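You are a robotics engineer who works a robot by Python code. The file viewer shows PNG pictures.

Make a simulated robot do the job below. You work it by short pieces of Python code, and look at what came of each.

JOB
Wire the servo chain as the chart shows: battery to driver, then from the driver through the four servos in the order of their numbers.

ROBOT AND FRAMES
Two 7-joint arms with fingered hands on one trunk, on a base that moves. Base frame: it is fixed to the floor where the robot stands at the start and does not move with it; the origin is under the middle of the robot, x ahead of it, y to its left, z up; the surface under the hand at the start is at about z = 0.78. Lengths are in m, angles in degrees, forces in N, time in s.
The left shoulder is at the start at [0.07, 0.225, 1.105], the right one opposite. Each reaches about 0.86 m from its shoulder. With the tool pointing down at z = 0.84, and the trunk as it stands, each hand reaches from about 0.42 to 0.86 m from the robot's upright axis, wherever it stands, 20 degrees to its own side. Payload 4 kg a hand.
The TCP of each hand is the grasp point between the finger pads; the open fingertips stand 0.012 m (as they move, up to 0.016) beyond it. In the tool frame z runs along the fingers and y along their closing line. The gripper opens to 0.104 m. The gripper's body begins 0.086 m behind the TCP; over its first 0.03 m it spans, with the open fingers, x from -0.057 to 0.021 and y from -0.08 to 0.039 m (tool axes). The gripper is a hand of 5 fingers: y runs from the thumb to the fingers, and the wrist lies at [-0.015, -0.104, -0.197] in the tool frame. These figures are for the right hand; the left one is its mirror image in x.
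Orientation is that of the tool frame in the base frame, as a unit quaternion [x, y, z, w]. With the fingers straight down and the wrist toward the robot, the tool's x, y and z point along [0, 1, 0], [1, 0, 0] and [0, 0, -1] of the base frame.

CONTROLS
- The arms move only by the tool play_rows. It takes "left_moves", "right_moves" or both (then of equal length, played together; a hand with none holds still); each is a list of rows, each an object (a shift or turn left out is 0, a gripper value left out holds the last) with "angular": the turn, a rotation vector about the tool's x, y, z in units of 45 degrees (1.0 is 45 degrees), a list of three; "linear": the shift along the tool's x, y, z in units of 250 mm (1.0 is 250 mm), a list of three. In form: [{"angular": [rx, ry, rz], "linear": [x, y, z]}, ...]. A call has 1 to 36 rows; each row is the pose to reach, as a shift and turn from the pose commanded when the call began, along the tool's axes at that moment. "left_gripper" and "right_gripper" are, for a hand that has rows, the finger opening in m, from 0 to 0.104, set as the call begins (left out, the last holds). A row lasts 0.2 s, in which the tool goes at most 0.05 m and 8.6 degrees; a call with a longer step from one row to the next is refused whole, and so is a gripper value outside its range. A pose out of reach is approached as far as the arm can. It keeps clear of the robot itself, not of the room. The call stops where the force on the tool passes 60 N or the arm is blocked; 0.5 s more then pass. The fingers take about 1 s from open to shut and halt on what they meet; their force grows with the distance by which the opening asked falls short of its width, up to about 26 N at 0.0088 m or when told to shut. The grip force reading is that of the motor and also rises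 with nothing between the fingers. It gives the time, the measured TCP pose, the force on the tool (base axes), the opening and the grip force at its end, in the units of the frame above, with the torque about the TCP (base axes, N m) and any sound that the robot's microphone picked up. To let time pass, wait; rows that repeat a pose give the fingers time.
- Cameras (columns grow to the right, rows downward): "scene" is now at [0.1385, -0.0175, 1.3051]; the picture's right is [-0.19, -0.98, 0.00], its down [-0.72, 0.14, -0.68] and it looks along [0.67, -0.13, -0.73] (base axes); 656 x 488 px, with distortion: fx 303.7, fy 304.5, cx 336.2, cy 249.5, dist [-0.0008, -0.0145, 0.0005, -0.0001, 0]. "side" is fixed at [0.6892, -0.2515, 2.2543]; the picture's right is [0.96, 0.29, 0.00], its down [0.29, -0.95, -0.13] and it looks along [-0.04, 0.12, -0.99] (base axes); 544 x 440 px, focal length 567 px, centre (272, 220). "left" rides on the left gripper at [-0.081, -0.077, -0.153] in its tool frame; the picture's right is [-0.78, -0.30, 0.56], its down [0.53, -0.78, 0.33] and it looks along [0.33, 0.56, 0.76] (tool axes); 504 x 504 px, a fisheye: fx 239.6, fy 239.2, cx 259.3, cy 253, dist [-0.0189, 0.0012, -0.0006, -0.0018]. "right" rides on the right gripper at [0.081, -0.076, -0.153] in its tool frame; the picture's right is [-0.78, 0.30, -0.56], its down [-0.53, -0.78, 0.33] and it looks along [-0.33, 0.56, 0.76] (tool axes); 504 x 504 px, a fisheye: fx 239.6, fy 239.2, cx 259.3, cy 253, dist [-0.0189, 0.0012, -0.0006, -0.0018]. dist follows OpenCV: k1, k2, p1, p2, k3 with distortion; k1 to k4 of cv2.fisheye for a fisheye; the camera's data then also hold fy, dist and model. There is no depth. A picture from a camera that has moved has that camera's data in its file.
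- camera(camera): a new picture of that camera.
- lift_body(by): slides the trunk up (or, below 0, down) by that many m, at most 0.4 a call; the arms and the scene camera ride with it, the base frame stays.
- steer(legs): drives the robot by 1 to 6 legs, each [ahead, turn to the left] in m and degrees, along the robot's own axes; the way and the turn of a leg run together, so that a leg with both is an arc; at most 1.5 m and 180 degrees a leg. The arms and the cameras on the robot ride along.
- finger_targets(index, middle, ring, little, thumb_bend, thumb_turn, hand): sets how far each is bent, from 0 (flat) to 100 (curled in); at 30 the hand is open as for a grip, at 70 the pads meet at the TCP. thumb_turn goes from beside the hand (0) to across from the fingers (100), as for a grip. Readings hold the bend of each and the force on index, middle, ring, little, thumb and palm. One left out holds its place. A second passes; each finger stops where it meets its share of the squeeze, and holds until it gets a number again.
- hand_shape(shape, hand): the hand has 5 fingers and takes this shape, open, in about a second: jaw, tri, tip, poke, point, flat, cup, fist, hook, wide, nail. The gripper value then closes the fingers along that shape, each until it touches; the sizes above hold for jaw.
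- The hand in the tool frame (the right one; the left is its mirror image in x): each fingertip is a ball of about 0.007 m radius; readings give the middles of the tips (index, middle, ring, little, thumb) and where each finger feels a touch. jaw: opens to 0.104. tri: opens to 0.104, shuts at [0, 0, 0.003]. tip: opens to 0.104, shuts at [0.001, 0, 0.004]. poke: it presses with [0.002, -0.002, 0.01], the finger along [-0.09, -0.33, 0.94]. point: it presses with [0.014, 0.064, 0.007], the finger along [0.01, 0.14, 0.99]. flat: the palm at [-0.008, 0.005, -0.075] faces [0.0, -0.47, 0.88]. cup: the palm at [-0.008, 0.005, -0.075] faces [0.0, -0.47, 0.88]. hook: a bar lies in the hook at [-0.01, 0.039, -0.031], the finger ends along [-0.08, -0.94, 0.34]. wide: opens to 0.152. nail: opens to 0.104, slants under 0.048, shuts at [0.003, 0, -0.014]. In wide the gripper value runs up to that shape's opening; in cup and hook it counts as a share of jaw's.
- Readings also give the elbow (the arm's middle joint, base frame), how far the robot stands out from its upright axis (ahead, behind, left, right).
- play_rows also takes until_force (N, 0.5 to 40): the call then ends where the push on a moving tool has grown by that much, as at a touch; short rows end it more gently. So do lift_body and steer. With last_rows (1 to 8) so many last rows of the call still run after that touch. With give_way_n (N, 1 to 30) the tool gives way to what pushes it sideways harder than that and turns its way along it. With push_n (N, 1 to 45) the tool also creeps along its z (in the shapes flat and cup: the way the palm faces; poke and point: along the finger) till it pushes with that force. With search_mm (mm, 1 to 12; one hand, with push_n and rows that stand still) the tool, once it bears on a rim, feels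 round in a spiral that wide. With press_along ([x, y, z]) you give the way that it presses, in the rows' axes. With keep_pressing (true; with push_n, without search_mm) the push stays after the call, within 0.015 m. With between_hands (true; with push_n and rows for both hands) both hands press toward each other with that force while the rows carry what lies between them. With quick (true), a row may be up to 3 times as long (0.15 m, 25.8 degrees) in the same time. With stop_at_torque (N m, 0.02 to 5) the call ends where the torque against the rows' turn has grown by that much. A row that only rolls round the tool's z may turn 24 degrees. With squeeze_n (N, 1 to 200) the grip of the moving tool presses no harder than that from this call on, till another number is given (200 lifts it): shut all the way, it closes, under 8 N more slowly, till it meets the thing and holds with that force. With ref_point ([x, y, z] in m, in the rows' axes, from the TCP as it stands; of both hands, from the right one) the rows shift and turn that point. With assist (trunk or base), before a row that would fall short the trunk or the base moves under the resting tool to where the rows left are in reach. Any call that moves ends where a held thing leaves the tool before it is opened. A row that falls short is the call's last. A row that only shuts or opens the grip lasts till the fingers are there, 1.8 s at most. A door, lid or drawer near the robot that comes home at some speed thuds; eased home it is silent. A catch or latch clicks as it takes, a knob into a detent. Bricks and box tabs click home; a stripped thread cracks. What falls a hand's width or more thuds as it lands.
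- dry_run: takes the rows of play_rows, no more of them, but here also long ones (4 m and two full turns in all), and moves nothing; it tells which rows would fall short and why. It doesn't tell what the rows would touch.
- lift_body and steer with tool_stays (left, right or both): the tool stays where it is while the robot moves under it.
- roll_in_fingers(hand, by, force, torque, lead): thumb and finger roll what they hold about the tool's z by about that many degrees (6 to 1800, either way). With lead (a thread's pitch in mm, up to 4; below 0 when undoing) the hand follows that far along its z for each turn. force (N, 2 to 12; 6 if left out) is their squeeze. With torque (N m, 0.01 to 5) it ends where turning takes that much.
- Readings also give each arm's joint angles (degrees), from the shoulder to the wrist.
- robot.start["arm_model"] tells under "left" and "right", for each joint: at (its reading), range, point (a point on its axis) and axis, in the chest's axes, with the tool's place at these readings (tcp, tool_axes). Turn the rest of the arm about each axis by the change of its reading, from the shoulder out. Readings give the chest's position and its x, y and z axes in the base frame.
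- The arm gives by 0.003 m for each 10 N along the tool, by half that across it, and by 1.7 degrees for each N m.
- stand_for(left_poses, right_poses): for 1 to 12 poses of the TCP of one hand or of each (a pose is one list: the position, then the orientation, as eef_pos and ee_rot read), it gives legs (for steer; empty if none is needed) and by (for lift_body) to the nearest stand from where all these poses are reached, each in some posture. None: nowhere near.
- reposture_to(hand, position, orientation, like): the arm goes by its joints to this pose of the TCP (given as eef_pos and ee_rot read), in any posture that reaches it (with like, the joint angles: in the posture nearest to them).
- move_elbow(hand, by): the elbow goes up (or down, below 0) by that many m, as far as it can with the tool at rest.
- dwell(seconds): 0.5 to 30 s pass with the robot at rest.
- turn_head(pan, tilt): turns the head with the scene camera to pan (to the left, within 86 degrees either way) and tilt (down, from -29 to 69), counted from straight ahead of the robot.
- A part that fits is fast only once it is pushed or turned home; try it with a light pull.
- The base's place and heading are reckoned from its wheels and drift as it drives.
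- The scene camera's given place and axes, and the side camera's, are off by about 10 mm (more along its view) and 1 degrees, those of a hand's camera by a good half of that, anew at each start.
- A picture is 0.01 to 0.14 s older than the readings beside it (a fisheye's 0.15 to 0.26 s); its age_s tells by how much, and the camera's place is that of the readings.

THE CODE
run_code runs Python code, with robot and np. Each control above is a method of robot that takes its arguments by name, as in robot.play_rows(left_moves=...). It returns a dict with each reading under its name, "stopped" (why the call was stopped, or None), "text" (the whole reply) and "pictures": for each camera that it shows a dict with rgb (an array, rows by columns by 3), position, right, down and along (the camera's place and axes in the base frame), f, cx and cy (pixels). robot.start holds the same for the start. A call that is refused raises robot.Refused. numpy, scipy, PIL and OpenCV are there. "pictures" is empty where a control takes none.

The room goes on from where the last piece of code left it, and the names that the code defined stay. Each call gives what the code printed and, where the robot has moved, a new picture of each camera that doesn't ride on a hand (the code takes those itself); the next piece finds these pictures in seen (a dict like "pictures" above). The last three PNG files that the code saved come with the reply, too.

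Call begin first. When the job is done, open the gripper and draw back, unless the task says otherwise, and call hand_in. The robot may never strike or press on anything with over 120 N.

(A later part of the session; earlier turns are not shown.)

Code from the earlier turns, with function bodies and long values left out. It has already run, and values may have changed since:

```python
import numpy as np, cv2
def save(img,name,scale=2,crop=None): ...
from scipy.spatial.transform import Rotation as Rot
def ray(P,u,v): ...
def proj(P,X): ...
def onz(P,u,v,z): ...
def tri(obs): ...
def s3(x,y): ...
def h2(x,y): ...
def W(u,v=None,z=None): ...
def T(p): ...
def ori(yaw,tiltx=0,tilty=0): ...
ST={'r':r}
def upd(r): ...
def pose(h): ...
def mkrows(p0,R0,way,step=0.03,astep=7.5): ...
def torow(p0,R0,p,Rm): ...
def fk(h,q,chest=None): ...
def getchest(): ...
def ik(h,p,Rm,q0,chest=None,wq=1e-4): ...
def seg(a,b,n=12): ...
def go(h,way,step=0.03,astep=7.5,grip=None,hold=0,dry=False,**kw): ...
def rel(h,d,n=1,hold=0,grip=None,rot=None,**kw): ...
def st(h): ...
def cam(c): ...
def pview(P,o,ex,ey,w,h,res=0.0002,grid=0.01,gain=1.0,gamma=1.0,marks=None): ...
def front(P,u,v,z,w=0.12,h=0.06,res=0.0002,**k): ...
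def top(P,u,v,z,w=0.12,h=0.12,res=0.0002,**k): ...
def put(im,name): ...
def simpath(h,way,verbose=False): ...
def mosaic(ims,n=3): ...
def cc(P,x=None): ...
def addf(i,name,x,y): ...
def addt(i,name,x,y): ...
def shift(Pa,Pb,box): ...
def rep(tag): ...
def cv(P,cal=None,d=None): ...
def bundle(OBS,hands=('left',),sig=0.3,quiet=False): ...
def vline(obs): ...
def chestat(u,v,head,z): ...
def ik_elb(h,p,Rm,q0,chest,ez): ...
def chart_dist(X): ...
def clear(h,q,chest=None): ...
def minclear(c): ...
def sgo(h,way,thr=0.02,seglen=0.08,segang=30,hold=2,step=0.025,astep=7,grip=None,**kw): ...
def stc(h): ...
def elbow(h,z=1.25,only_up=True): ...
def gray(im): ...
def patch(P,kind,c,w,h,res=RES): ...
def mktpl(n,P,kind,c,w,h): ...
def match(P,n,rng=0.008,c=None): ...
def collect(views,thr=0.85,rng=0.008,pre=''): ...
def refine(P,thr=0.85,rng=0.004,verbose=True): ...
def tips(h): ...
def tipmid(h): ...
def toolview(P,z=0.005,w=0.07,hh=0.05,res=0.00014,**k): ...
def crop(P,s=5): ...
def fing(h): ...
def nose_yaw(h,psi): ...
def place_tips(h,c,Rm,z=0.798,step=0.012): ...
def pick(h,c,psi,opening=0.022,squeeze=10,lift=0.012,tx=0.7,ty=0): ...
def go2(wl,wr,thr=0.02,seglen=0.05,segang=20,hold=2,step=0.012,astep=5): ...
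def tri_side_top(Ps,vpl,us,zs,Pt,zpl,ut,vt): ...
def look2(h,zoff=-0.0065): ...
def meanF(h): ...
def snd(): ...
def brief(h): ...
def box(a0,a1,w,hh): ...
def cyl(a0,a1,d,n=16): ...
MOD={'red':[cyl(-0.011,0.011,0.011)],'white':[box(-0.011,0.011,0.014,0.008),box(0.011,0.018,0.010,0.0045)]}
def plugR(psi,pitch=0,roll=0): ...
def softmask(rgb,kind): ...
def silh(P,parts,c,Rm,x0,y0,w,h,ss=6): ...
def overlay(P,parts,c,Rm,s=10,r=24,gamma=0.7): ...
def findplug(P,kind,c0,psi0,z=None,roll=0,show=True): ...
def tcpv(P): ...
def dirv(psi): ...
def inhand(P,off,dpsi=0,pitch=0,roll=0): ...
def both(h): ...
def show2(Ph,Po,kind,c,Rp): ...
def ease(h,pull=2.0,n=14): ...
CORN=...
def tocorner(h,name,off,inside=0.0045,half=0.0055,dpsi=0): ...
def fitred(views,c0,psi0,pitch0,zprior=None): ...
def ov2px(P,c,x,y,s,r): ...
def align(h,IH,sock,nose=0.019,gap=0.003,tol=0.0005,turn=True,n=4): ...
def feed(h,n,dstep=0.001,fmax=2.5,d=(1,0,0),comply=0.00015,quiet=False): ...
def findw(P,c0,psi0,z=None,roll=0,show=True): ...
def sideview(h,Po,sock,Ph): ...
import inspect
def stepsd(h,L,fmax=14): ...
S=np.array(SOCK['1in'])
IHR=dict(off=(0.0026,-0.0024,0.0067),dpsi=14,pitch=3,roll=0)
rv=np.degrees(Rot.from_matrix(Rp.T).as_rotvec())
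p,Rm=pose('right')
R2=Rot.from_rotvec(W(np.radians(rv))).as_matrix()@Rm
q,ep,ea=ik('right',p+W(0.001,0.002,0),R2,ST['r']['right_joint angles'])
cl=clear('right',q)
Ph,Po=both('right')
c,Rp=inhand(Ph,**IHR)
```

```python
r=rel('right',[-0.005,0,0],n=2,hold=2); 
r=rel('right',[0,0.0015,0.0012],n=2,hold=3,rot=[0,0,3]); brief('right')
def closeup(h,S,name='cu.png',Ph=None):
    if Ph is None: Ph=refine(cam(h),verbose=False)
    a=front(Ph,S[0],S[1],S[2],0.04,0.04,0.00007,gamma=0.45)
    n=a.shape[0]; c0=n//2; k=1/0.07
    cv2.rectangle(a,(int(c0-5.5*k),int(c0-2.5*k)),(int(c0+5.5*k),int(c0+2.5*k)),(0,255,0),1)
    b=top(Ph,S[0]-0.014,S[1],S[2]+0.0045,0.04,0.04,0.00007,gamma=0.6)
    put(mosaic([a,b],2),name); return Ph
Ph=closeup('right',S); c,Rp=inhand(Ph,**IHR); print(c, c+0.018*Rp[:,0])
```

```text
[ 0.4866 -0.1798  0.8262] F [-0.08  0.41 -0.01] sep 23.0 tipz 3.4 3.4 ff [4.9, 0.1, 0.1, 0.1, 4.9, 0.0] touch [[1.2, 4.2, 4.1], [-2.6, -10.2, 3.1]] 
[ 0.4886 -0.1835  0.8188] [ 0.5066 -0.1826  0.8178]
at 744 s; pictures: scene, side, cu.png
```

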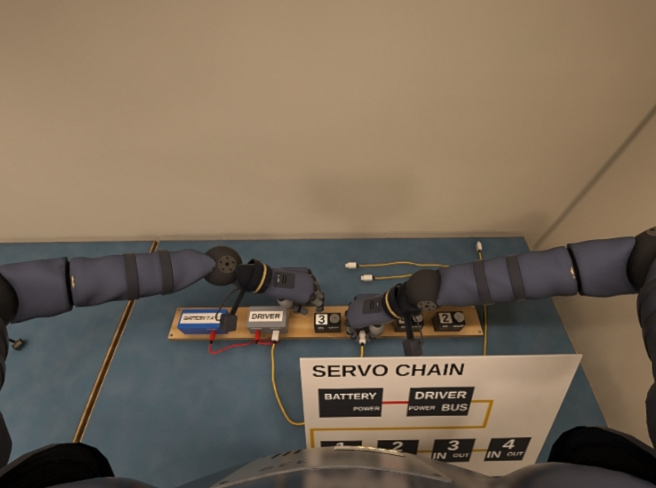

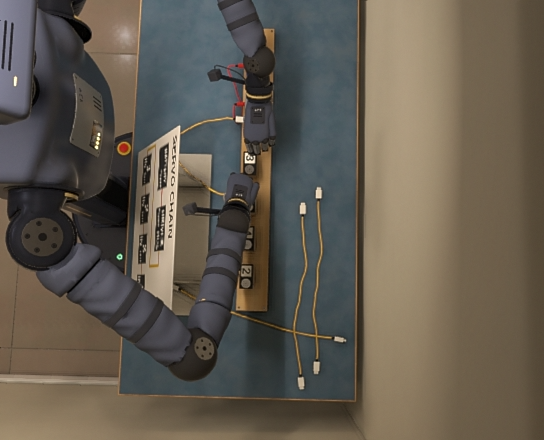

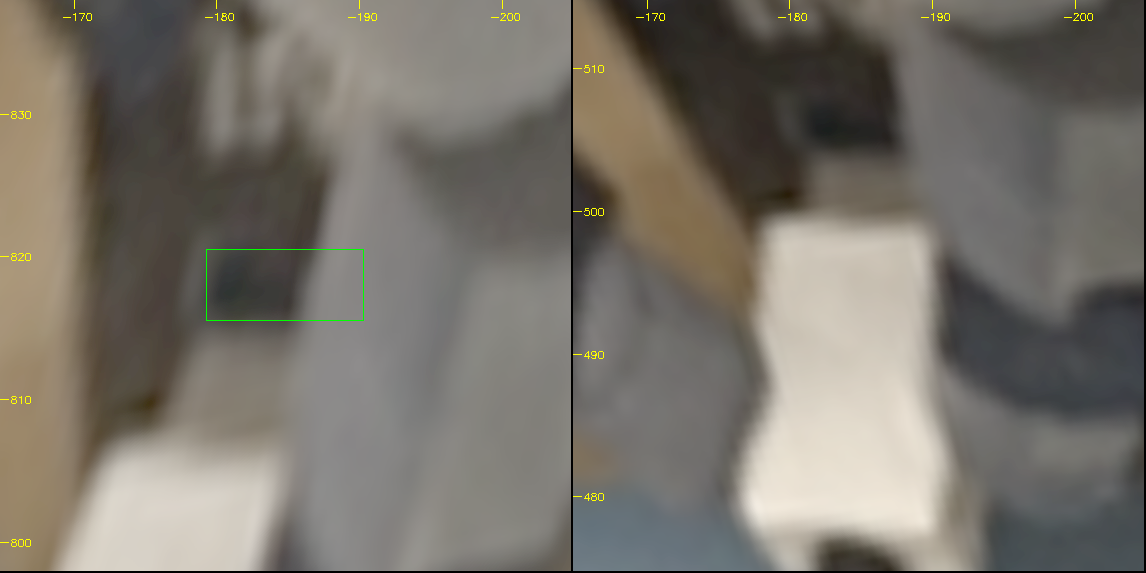

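```python
sn=stepsd('right',[(1,0,0)]*11,fmax=2.5)
Ph=closeup('right',S); c,Rp=inhand(Ph,**IHR); print(c, c+0.018*Rp[:,0]); brief('right')
```

```text
(1, 0, 0) [ 0.4877 -0.1797  0.8272] [-0.09 -0.09  0.05] [5.0, 0.0, 0.0, 0.0, 4.9, 0.0] 
(1, 0, 0) [ 0.4886 -0.1801  0.8259] [ 0.2   0.23 -0.1 ] [4.9, 0.1, 0.0, 0.0, 4.9, 0.0] 
(1, 0, 0) [ 0.491  -0.1809  0.8256] [-0.28  0.04 -0.44] [4.9, 0.0, 0.0, 0.0, 4.9, 0.1] 
(1, 0, 0) [ 0.4916 -0.1808  0.8256] [-1.36 -0.06  0.42] [4.9, 0.0, 0.1, 0.0, 5.1, 0.1] 
(1, 0, 0) [ 0.4908 -0.1819  0.8251] [-2.07  0.42  0.68] [5.2, 0.1, 0.1, 0.1, 4.8, 0.0] 
(1, 0, 0) [ 0.4918 -0.1813  0.8272] [-3.54  0.23  0.82] [5.3, 0.1, 0.0, 0.0, 5.0, 0.0] 
[ 0.4934 -0.1841  0.819 ] [ 0.5114 -0.1832  0.818 ]
[ 0.4918 -0.1813  0.8272] F [-3.54  0.23  0.82] sep 24.2 tipz 3.4 2.9 ff [5.3, 0.1, 0.0, 0.0, 5.0, 0.0] touch [[0.7, 4.1, 4.5], [-1.8, -9.5, 3.1]]
at 749 s; pictures: scene, side, cu.png
```

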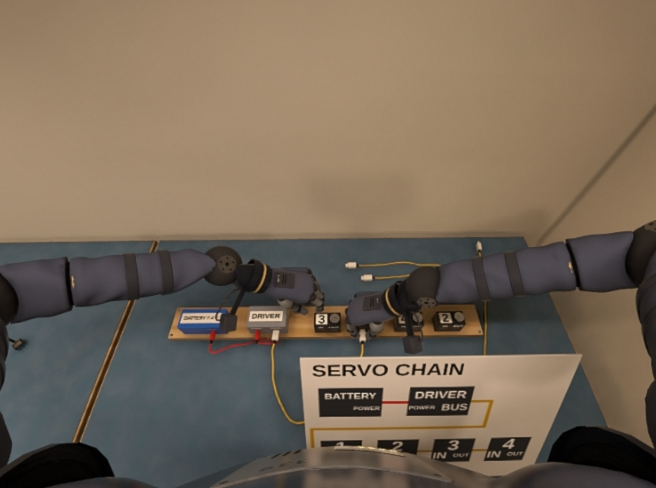

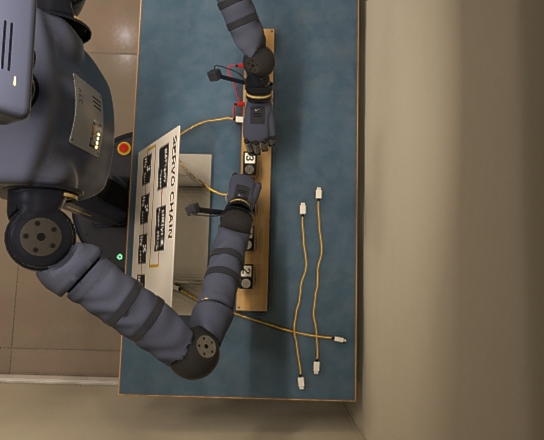

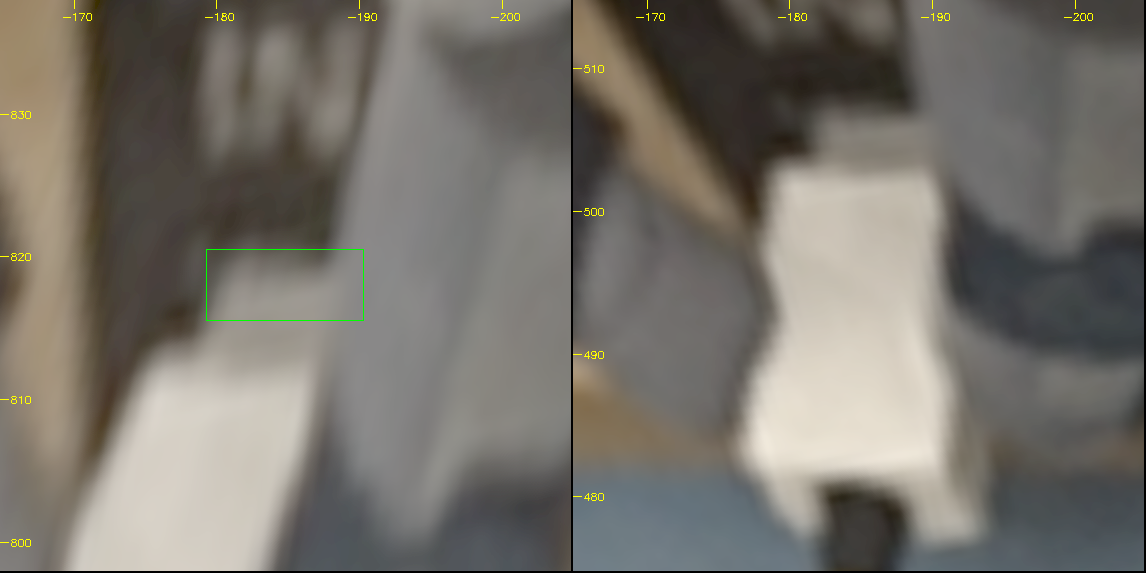

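```python
def taps(h,offs,back=0.0045,fok=1.8):
    "start loaded at the face; offs are (dv,dz) in mm from the first spot"
    cur=np.zeros(2)
    for o in offs:
        o=np.array(o,float)/1000; d=o-cur; cur=o
        p0,R0=pose(h); way=[(-back,0,0),(-back,0,0),(-back,*d),(-back,*d),(-back,*d),(-back*0.66,*d),(-back*0.33,*d),(0,*d),(0,*d),(0,*d),(0,*d)]
        r=upd(robot.play_rows(**{h+'_moves':[torow(p0,R0,p0+W(w),R0) for w in way]})); F=meanF(h)
        print(o*1000,T(pose(h)[0]),F,snd() or '')
        if r['stopped'] or abs(F[0])<fok: return True
    return False
ok=taps('right',[(0.8,0.2),(1.6,0.2),(1.0,1.0),(1.0,-0.7)])
Ph=closeup('right',S); brief('right')
```

```text
[0.8 0.2] [ 0.4926 -0.1795  0.8278] [-2.88  0.13  0.81] 
[1.6 0.2] [ 0.4917 -0.1788  0.8268] [-3.09  0.61  0.62] 
[1. 1.] [ 0.4923 -0.1791  0.8278] [-2.32  0.2   0.33] 
[ 1.  -0.7] [ 0.4932 -0.1796  0.8255] [-2.66  1.05  0.57] 
[ 0.4932 -0.1796  0.8255] F [-2.66  1.05  0.57] sep 23.9 tipz 3.4 3.3 ff [5.2, 0.1, 0.0, 0.1, 4.9, 0.0] touch [[0.6, 3.5, 3.8], [-1.3, -9.7, 3.0]]
at 758 s; pictures: scene, side, cu.png
```

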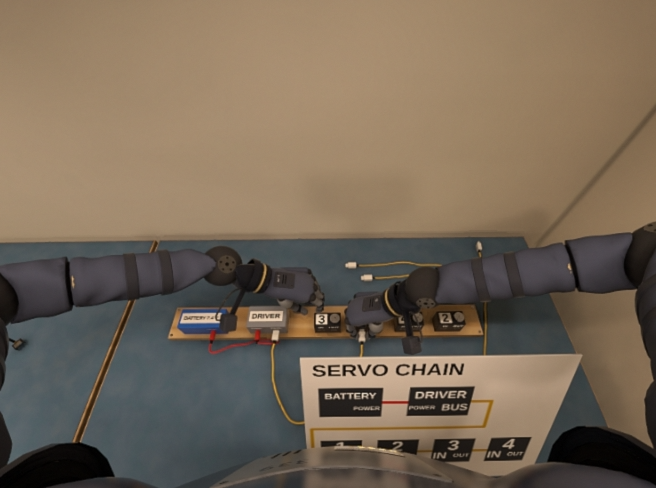

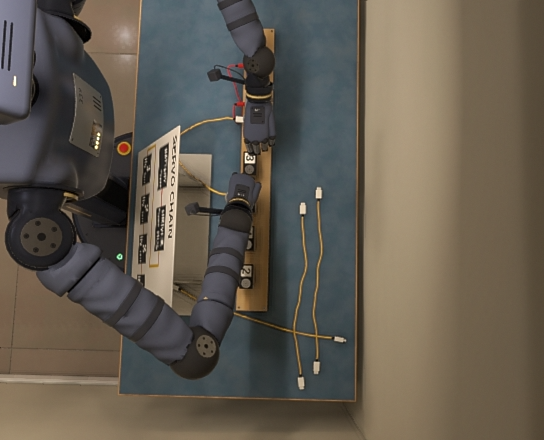

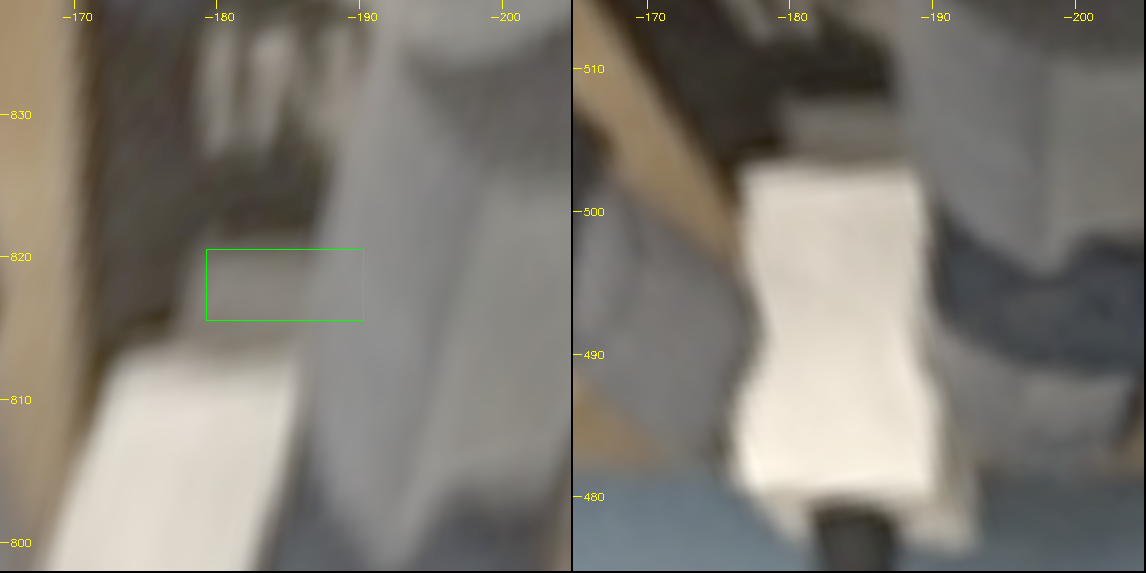

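```python
r=rel('right',[-0.005,0,0],n=2,hold=2); r=rel('right',[0,-0.0007,-0.0003],n=1,hold=3)
sn=stepsd('right',[(2,0,0),(1,0,0),(1,0,0)],fmax=3)
Ph=closeup('right',S,'cu0.png')
r=rel('right',[0.001,0,0],n=1,hold=4,grip=0.0,squeeze_n=6); brief('right')
sn=stepsd('right',[(1,0,0)]*4,fmax=5.5)
Ph=closeup('right',S); brief('right')
```

```text
(2, 0, 0) [ 0.4898 -0.1811  0.8251] [-0.5   0.09 -0.2 ] [4.8, 0.0, 0.0, 0.1, 5.0, 0.1] 
(1, 0, 0) [ 0.4904 -0.1809  0.8251] [-0.9   0.    0.43] [4.9, 0.1, 0.1, 0.1, 5.0, 0.1] 
(1, 0, 0) [ 0.4915 -0.1808  0.8253] [-2.35  0.24  0.35] [5.1, 0.1, 0.0, 0.0, 5.0, 0.0] 
[ 0.4927 -0.1804  0.8256] F [-3.22 -0.79  0.78] sep 23.0 tipz 4.2 2.8 ff [6.7, 0.1, 0.1, 0.0, 6.7, 0.0] touch [[0.9, 3.9, 3.7], [-2.8, -9.7, 2.9]] 
(1, 0, 0) [ 0.4927 -0.1803  0.8255] [-4.13  0.37  1.28] [6.9, 0.1, 0.0, 0.0, 6.9, 0.1] 
(1, 0, 0) [ 0.4924 -0.1788  0.8258] [-3.81  0.47  1.33] [7.1, 0.0, 0.1, 0.0, 6.9, 0.0] 
(1, 0, 0) [ 0.4932 -0.1795  0.8261] [-3.85  0.86  1.  ] [7.3, 0.1, 0.1, 0.1, 6.7, 0.1] 
(1, 0, 0) [ 0.4947 -0.1803  0.8252] [-4.77  0.84  1.88] [7.6, 0.0, 0.0, 0.0, 6.7, 0.1] 
[ 0.4947 -0.1803  0.8252] F [-4.77  0.84  1.88] sep 23.0 tipz 4.2 2.8 ff [7.6, 0.0, 0.0, 0.0, 6.7, 0.1] touch [[0.7, 4.1, 4.4], [-2.5, -10.2, 2.5]]
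at 768 s; pictures: scene, side, cu0.png, cu.png
```

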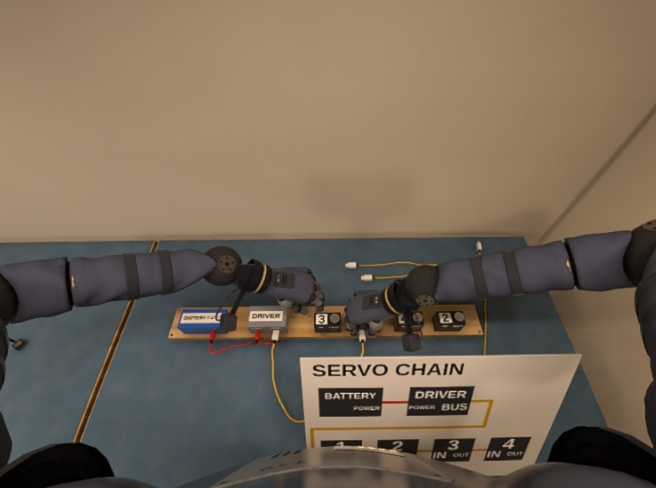

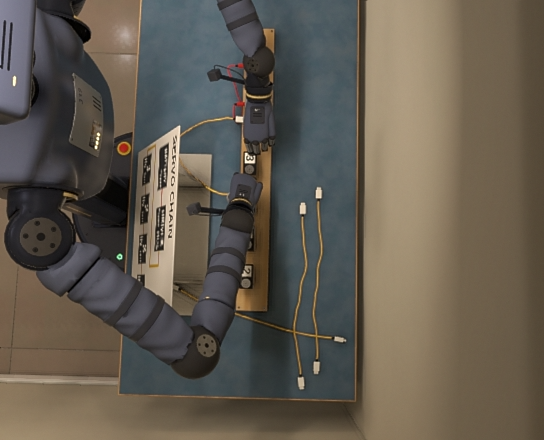

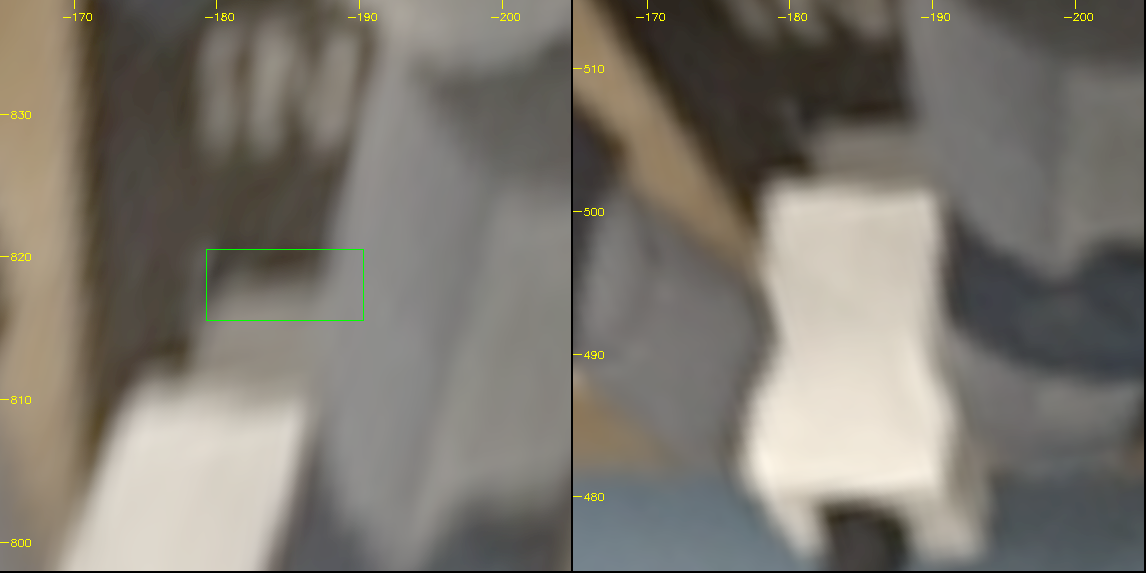

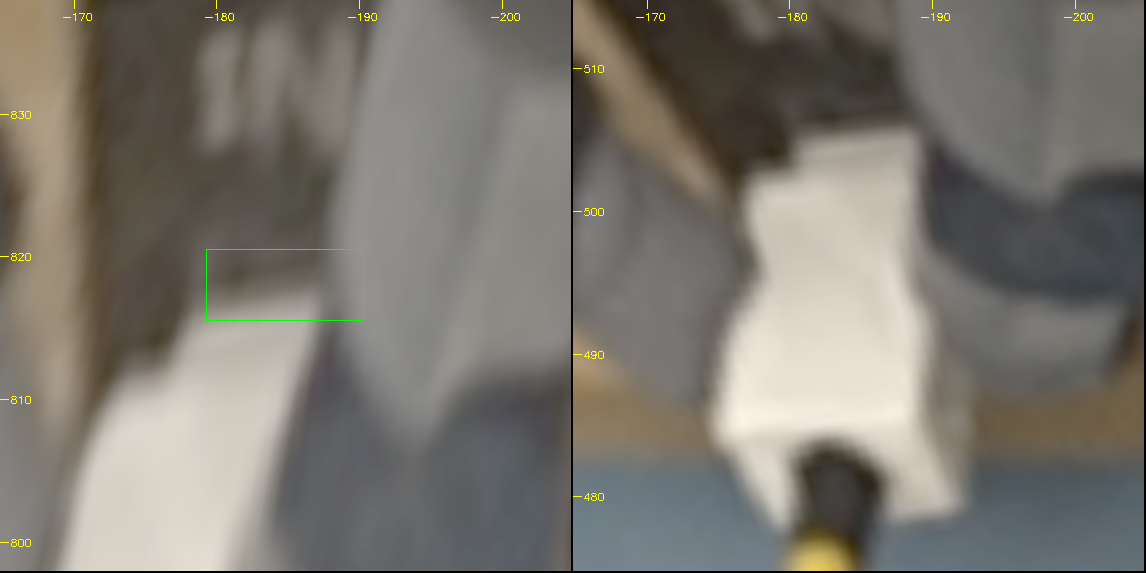

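```python
r=rel('right',[-0.009,0,0],n=3,hold=3); brief('right')
Ph,Po=both('right')
IHR=dict(off=(0.0015,-0.0024,0.0067),dpsi=14,pitch=-12,roll=0)
c,Rp=inhand(Ph,**IHR); show2(Ph,Po,'whitefull',c,Rp); put(sideview('right',Po,S,Ph),'sv.png')
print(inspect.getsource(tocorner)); print(CORN); print(MOD['whitefull'][0].min(0),MOD['whitefull'][0].max(0),MOD['whitefull'][1].min(0),MOD['whitefull'][1].max(0))
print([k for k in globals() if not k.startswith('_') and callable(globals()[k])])
```

```text
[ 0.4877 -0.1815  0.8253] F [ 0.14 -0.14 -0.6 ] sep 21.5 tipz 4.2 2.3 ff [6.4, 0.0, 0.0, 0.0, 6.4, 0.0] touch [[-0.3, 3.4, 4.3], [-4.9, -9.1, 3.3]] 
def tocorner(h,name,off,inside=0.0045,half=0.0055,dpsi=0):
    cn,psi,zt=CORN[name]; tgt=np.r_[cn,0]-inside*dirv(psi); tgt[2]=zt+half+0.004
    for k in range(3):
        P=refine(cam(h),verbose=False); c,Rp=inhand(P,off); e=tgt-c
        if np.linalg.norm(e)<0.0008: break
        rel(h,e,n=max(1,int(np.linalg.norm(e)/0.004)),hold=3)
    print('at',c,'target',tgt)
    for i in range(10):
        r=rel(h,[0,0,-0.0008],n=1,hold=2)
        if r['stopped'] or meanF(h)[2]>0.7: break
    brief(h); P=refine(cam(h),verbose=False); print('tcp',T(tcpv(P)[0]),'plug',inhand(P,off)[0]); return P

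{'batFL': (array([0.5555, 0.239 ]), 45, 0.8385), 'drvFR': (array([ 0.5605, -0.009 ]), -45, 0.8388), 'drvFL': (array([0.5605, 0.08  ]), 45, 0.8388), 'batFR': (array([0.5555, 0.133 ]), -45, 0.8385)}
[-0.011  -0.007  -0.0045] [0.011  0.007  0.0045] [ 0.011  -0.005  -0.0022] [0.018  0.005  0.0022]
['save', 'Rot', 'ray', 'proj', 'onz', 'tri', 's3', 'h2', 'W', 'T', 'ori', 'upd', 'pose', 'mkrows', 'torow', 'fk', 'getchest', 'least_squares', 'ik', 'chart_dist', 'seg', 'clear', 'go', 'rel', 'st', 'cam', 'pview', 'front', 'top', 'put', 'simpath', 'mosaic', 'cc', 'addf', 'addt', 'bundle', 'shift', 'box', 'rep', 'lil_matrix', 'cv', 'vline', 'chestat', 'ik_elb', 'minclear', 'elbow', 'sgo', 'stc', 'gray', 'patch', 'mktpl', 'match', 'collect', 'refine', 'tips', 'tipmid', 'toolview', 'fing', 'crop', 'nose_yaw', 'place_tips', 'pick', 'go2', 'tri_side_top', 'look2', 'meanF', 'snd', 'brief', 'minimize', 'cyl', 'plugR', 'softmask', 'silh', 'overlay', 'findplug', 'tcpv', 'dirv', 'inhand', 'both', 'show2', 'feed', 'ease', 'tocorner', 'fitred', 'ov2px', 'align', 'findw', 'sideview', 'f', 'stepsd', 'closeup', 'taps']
at 770 s; pictures: scene, side, fit.png, sv.png
```

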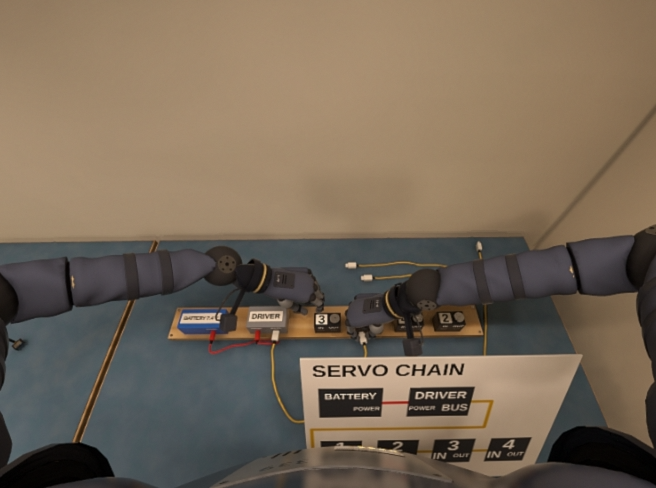

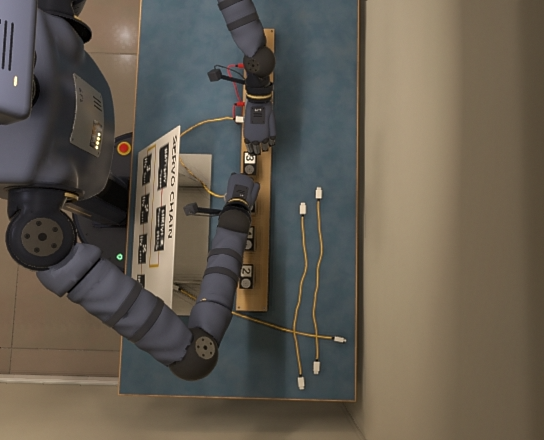

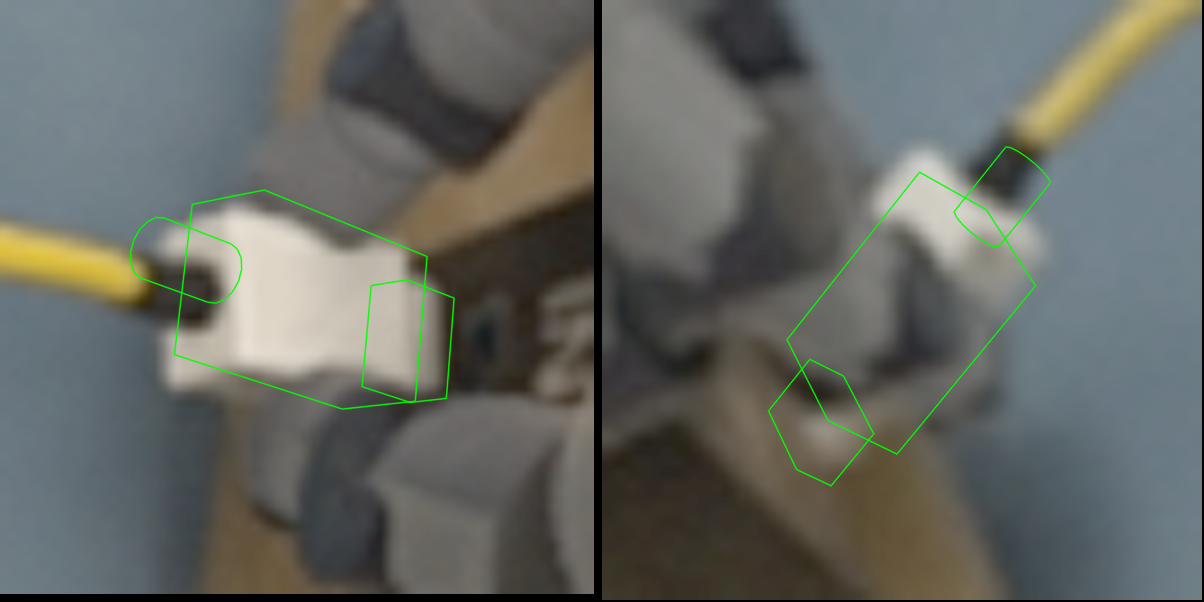

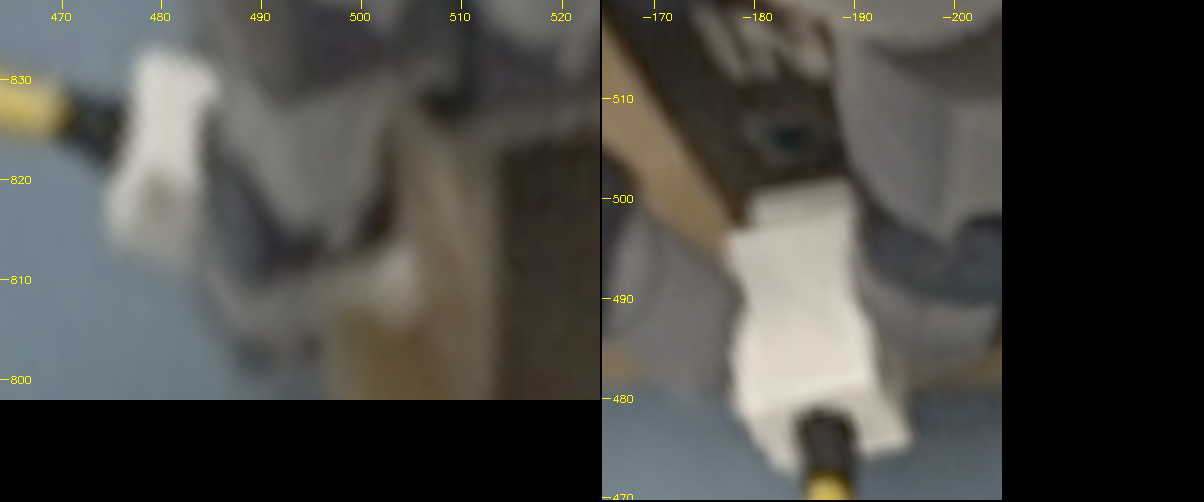

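```python
r=rel('right',[0,0,0],n=1,hold=3,grip=0.0,squeeze_n=4)
ok=sgo('right',[(W(0.487,-0.182,0.84),ori(90,0,0)),(W(0.491,-0.182,0.858),ori(90,0,0)),(W(0.525,-0.182,0.859),ori(90,0,0))],thr=0.007,step=0.006,astep=3); print(ok); st('right'); brief('right')
Ph,Po=both('right')
put(mosaic([top(Ph,0.53,-0.195,0.839,0.08,0.08,0.00015,gamma=0.6),pview(Po,(0.525,-0.182,0.845),(1,0,0),(0,0,-1),0.08,0.06,0.00015,gamma=0.55)],2),'a.png')
```

```text
True
right t 775.3 uvz [ 0.526  -0.1788  0.8572] yaw 90.1 zax [-0.001 -0.004 -1.   ] F [ 0.8  0.3 -0.1] w 0.0058 gf 3.7 q [78.0, 37.0, -122.0, 105.0, 87.0, -21.0, -28.0] elb [ 0.47  -0.527  1.236]
[ 0.526  -0.1788  0.8572] F [ 0.18  0.24 -0.21] sep 23.5 tipz 5.2 3.3 ff [5.1, 0.2, 0.1, 0.0, 5.1, 0.1] touch [[-0.2, 3.4, 3.6], [-3.4, -8.8, 2.7]]
at 775 s; pictures: scene, side, a.png
```

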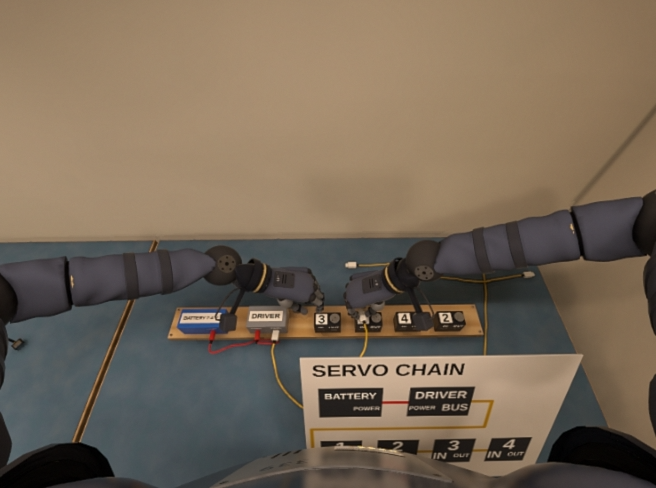

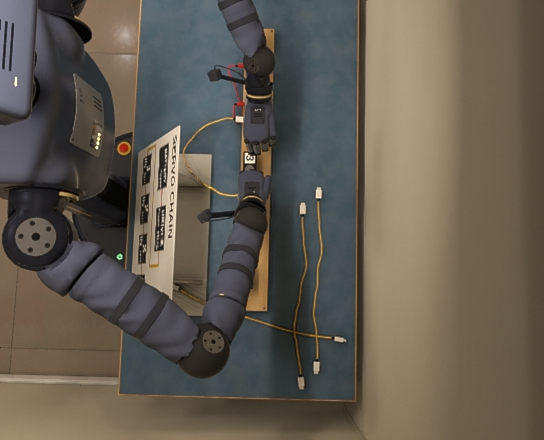

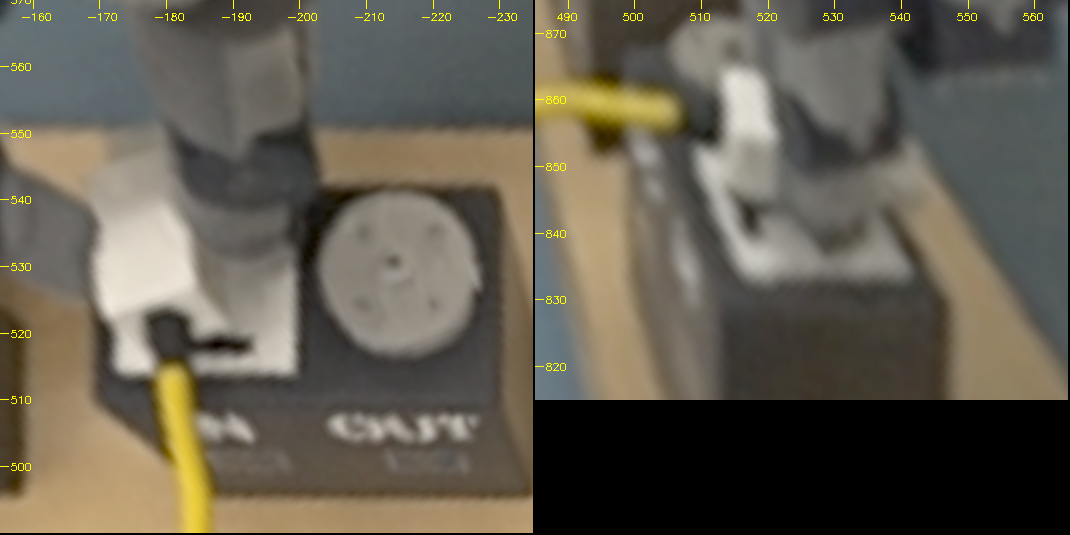

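```python
rel('right',[-0.002,0,0],n=1,hold=1)
for i in range(12):
    r=rel('right',[0,0,-0.001],n=1,hold=2)
    if r['stopped'] or meanF('right')[2]>1.8: break
brief('right')
r=rel('right',[0,0,0],n=1,hold=5,grip=0.0,squeeze_n=1.5); brief('right')
Ph,Po=both('right')
put(mosaic([top(Ph,0.525,-0.185,0.848,0.05,0.05,0.0001,gamma=0.6),pview(Po,(0.525,-0.182,0.845),(1,0,0),(0,0,-1),0.06,0.05,0.0001,gamma=0.55)],2),'a.png')
```

```text
[ 0.5232 -0.1809  0.853 ] F [-0.72 -0.34  2.13] sep 23.5 tipz 5.2 3.3 ff [6.5, 0.0, 0.1, 0.0, 5.6, 0.0] touch [[1.6, 5.6, 5.5], [-2.9, -10.8, 3.4]] 
[ 0.5232 -0.1807  0.8528] F [-0.3  -0.38  3.04] sep 26.0 tipz 4.6 2.6 ff [6.6, 0.0, 0.0, 0.1, 3.8, 0.0] touch [[2.3, 6.5, 7.6], [-1.8, -10.1, 3.0]]
at 782 s; pictures: scene, side, a.png
```

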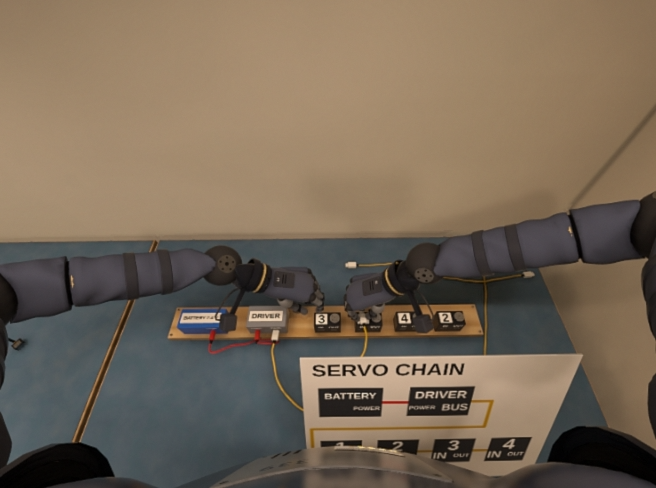

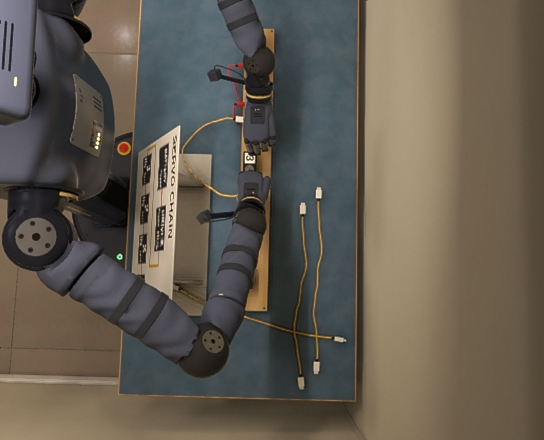

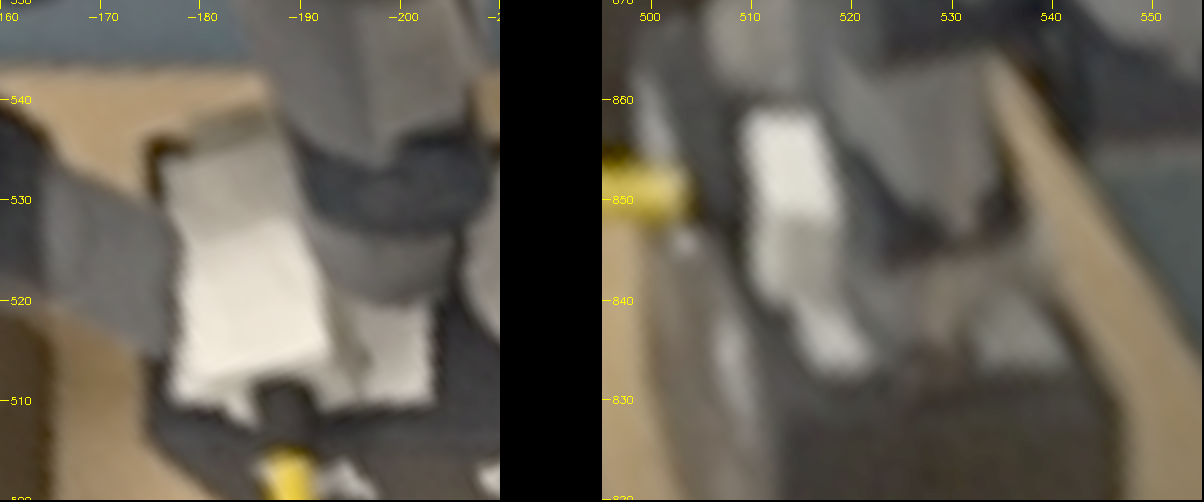

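```python
rel('right',[0,0,-0.0015],n=1,hold=3); brief('right')
r=rel('right',[0,0,0],n=1,hold=5,grip=0.0,squeeze_n=4); brief('right')
rel('right',[0,0,0.008],n=3,hold=2); brief('right')
ok=sgo('right',[(W(0.491,-0.182,0.857),ori(90,0,0)),(W(0.483,-0.182,0.842),ori(90,0,0)),(W(0.482,-0.182,0.826),ori(90,0,0))],thr=0.006,step=0.006,astep=3); print(ok); st('right'); brief('right')
Ph,Po=both('right')
IHR=dict(off=(0.0015,-0.0024,0.0067),dpsi=12,pitch=-2,roll=0)
c,Rp=inhand(Ph,**IHR); show2(Ph,Po,'whitefull',c,Rp); put(sideview('right',Po,S,Ph),'sv.png')
```

```text
[ 0.5232 -0.1805  0.8527] F [-0.18 -1.33  5.27] sep 24.8 tipz 4.1 2.6 ff [7.9, 0.0, 0.1, 0.0, 4.4, 0.0] touch [[1.7, 7.0, 7.5], [-2.7, -11.1, 4.8]] 
[ 0.5234 -0.1806  0.8527] F [-0.22 -0.43  4.83] sep 24.4 tipz 3.9 3.4 ff [8.3, 0.0, 0.0, 0.0, 5.6, 0.1] touch [[2.0, 6.6, 8.1], [-3.3, -10.3, 4.1]] 
[ 0.5248 -0.1821  0.8583] F [-0.33  0.03 -0.14] sep 24.4 tipz 3.9 3.4 ff [5.1, 0.0, 0.0, 0.0, 4.8, 0.0] touch [[0.1, 4.1, 3.6], [-2.4, -9.4, 2.7]] 
True
right t 789.5 uvz [ 0.4816 -0.1807  0.8257] yaw 90.1 zax [-0.001  0.004 -1.   ] F [-0.5 -0.3  0.5] w 0.0063 gf 3.6 q [70.0, 39.0, -121.0, 108.0, 67.0, -19.0, -14.0] elb [ 0.457 -0.535  1.206]
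[ 0.4816 -0.1807  0.8257] F [-0.08  0.28  0.08] sep 24.4 tipz 3.9 3.4 ff [5.0, 0.0, 0.1, 0.0, 5.0, 0.1] touch [[-0.5, 3.9, 4.7], [-3.1, -9.3, 2.5]]
at 790 s; pictures: scene, side, fit.png, sv.png
```

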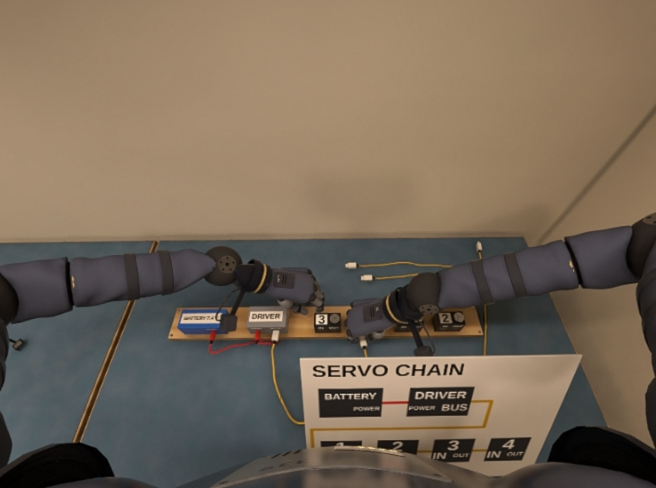

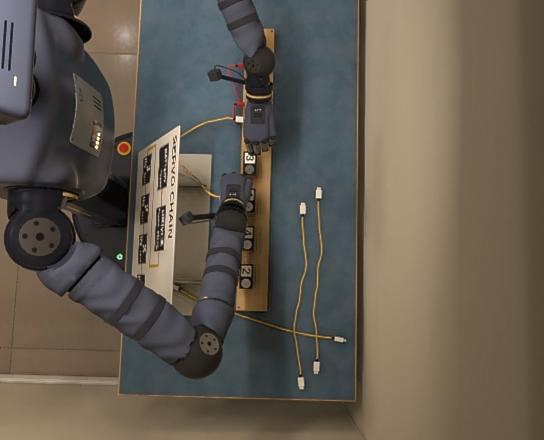

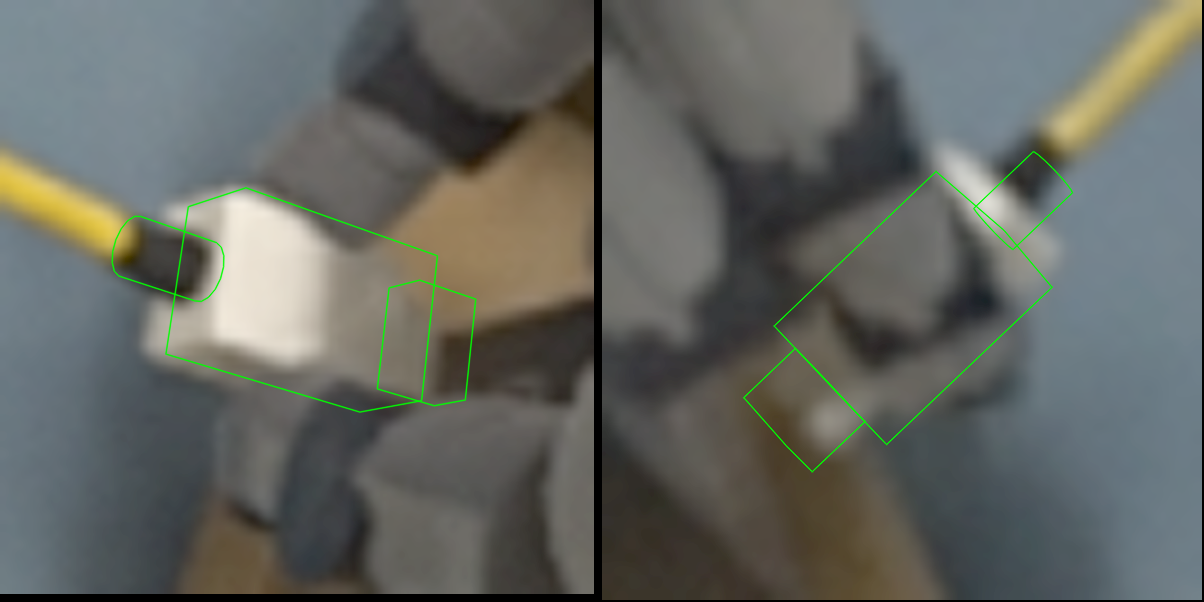

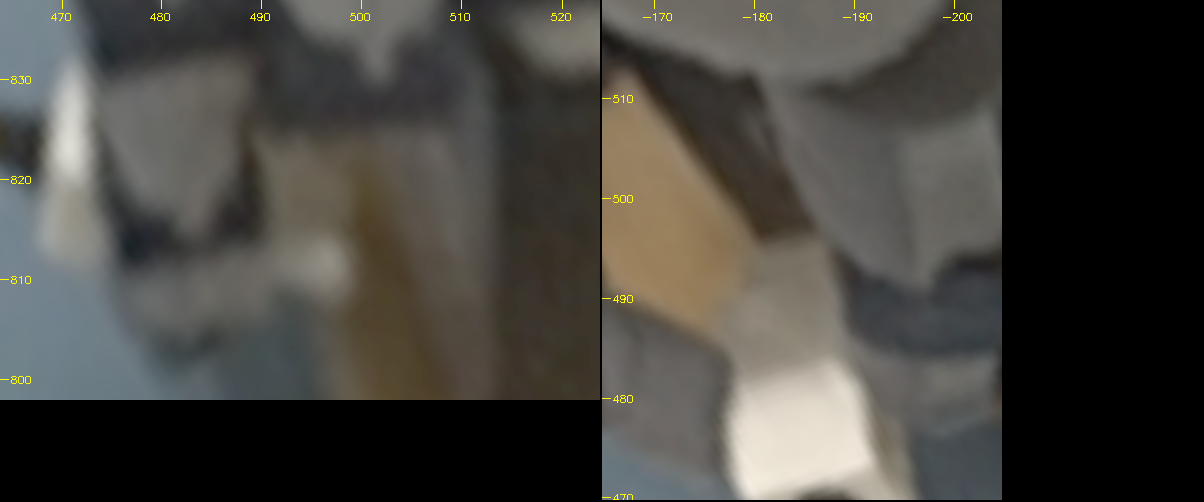

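```python
IHR=dict(off=(-0.0012,-0.002,0.006),dpsi=11,pitch=-7,roll=0)
r=rel('right',[0.003,0,0],n=4,hold=3,rot=[0,0,-7])
for k in range(3):
    Ph=refine(cam('right'),verbose=False); c,Rp=inhand(Ph,**IHR); tip=c+0.018*Rp[:,0]; e=S+[-0.0025,0.0008,-0.0005]-tip
    print(tip,e)
    if np.abs(e).max()<0.0006: break
    rel('right',e,n=max(1,int(np.linalg.norm(e)/0.003)),hold=3); brief('right')
Ph,Po=both('right'); c,Rp=inhand(Ph,**IHR); show2(Ph,Po,'whitefull',c,Rp); closeup('right',S,Ph=Ph)
```

```text
[ 0.5006 -0.1822  0.8174] [ 0.0057 -0.0018  0.0001]
[ 0.4897 -0.1831  0.8247] F [-0.25  0.23 -0.01] sep 24.4 tipz 3.9 3.4 ff [5.0, 0.0, 0.0, 0.1, 5.0, 0.1] touch [[-0.3, 4.1, 3.4], [-2.9, -8.8, 3.3]] 
[ 0.5056 -0.1842  0.8171] [0.0007 0.0002 0.0004]
[ 0.49   -0.1822  0.8266] F [-0.05  0.12  0.48] sep 24.4 tipz 3.9 3.4 ff [5.0, 0.0, 0.0, 0.0, 5.0, 0.0] touch [[0.1, 3.8, 3.6], [-3.1, -8.5, 3.1]] 
[ 0.5058 -0.1841  0.8179] [ 0.0005  0.0001 -0.0004]
at 793 s; pictures: scene, side, fit.png, cu.png
```

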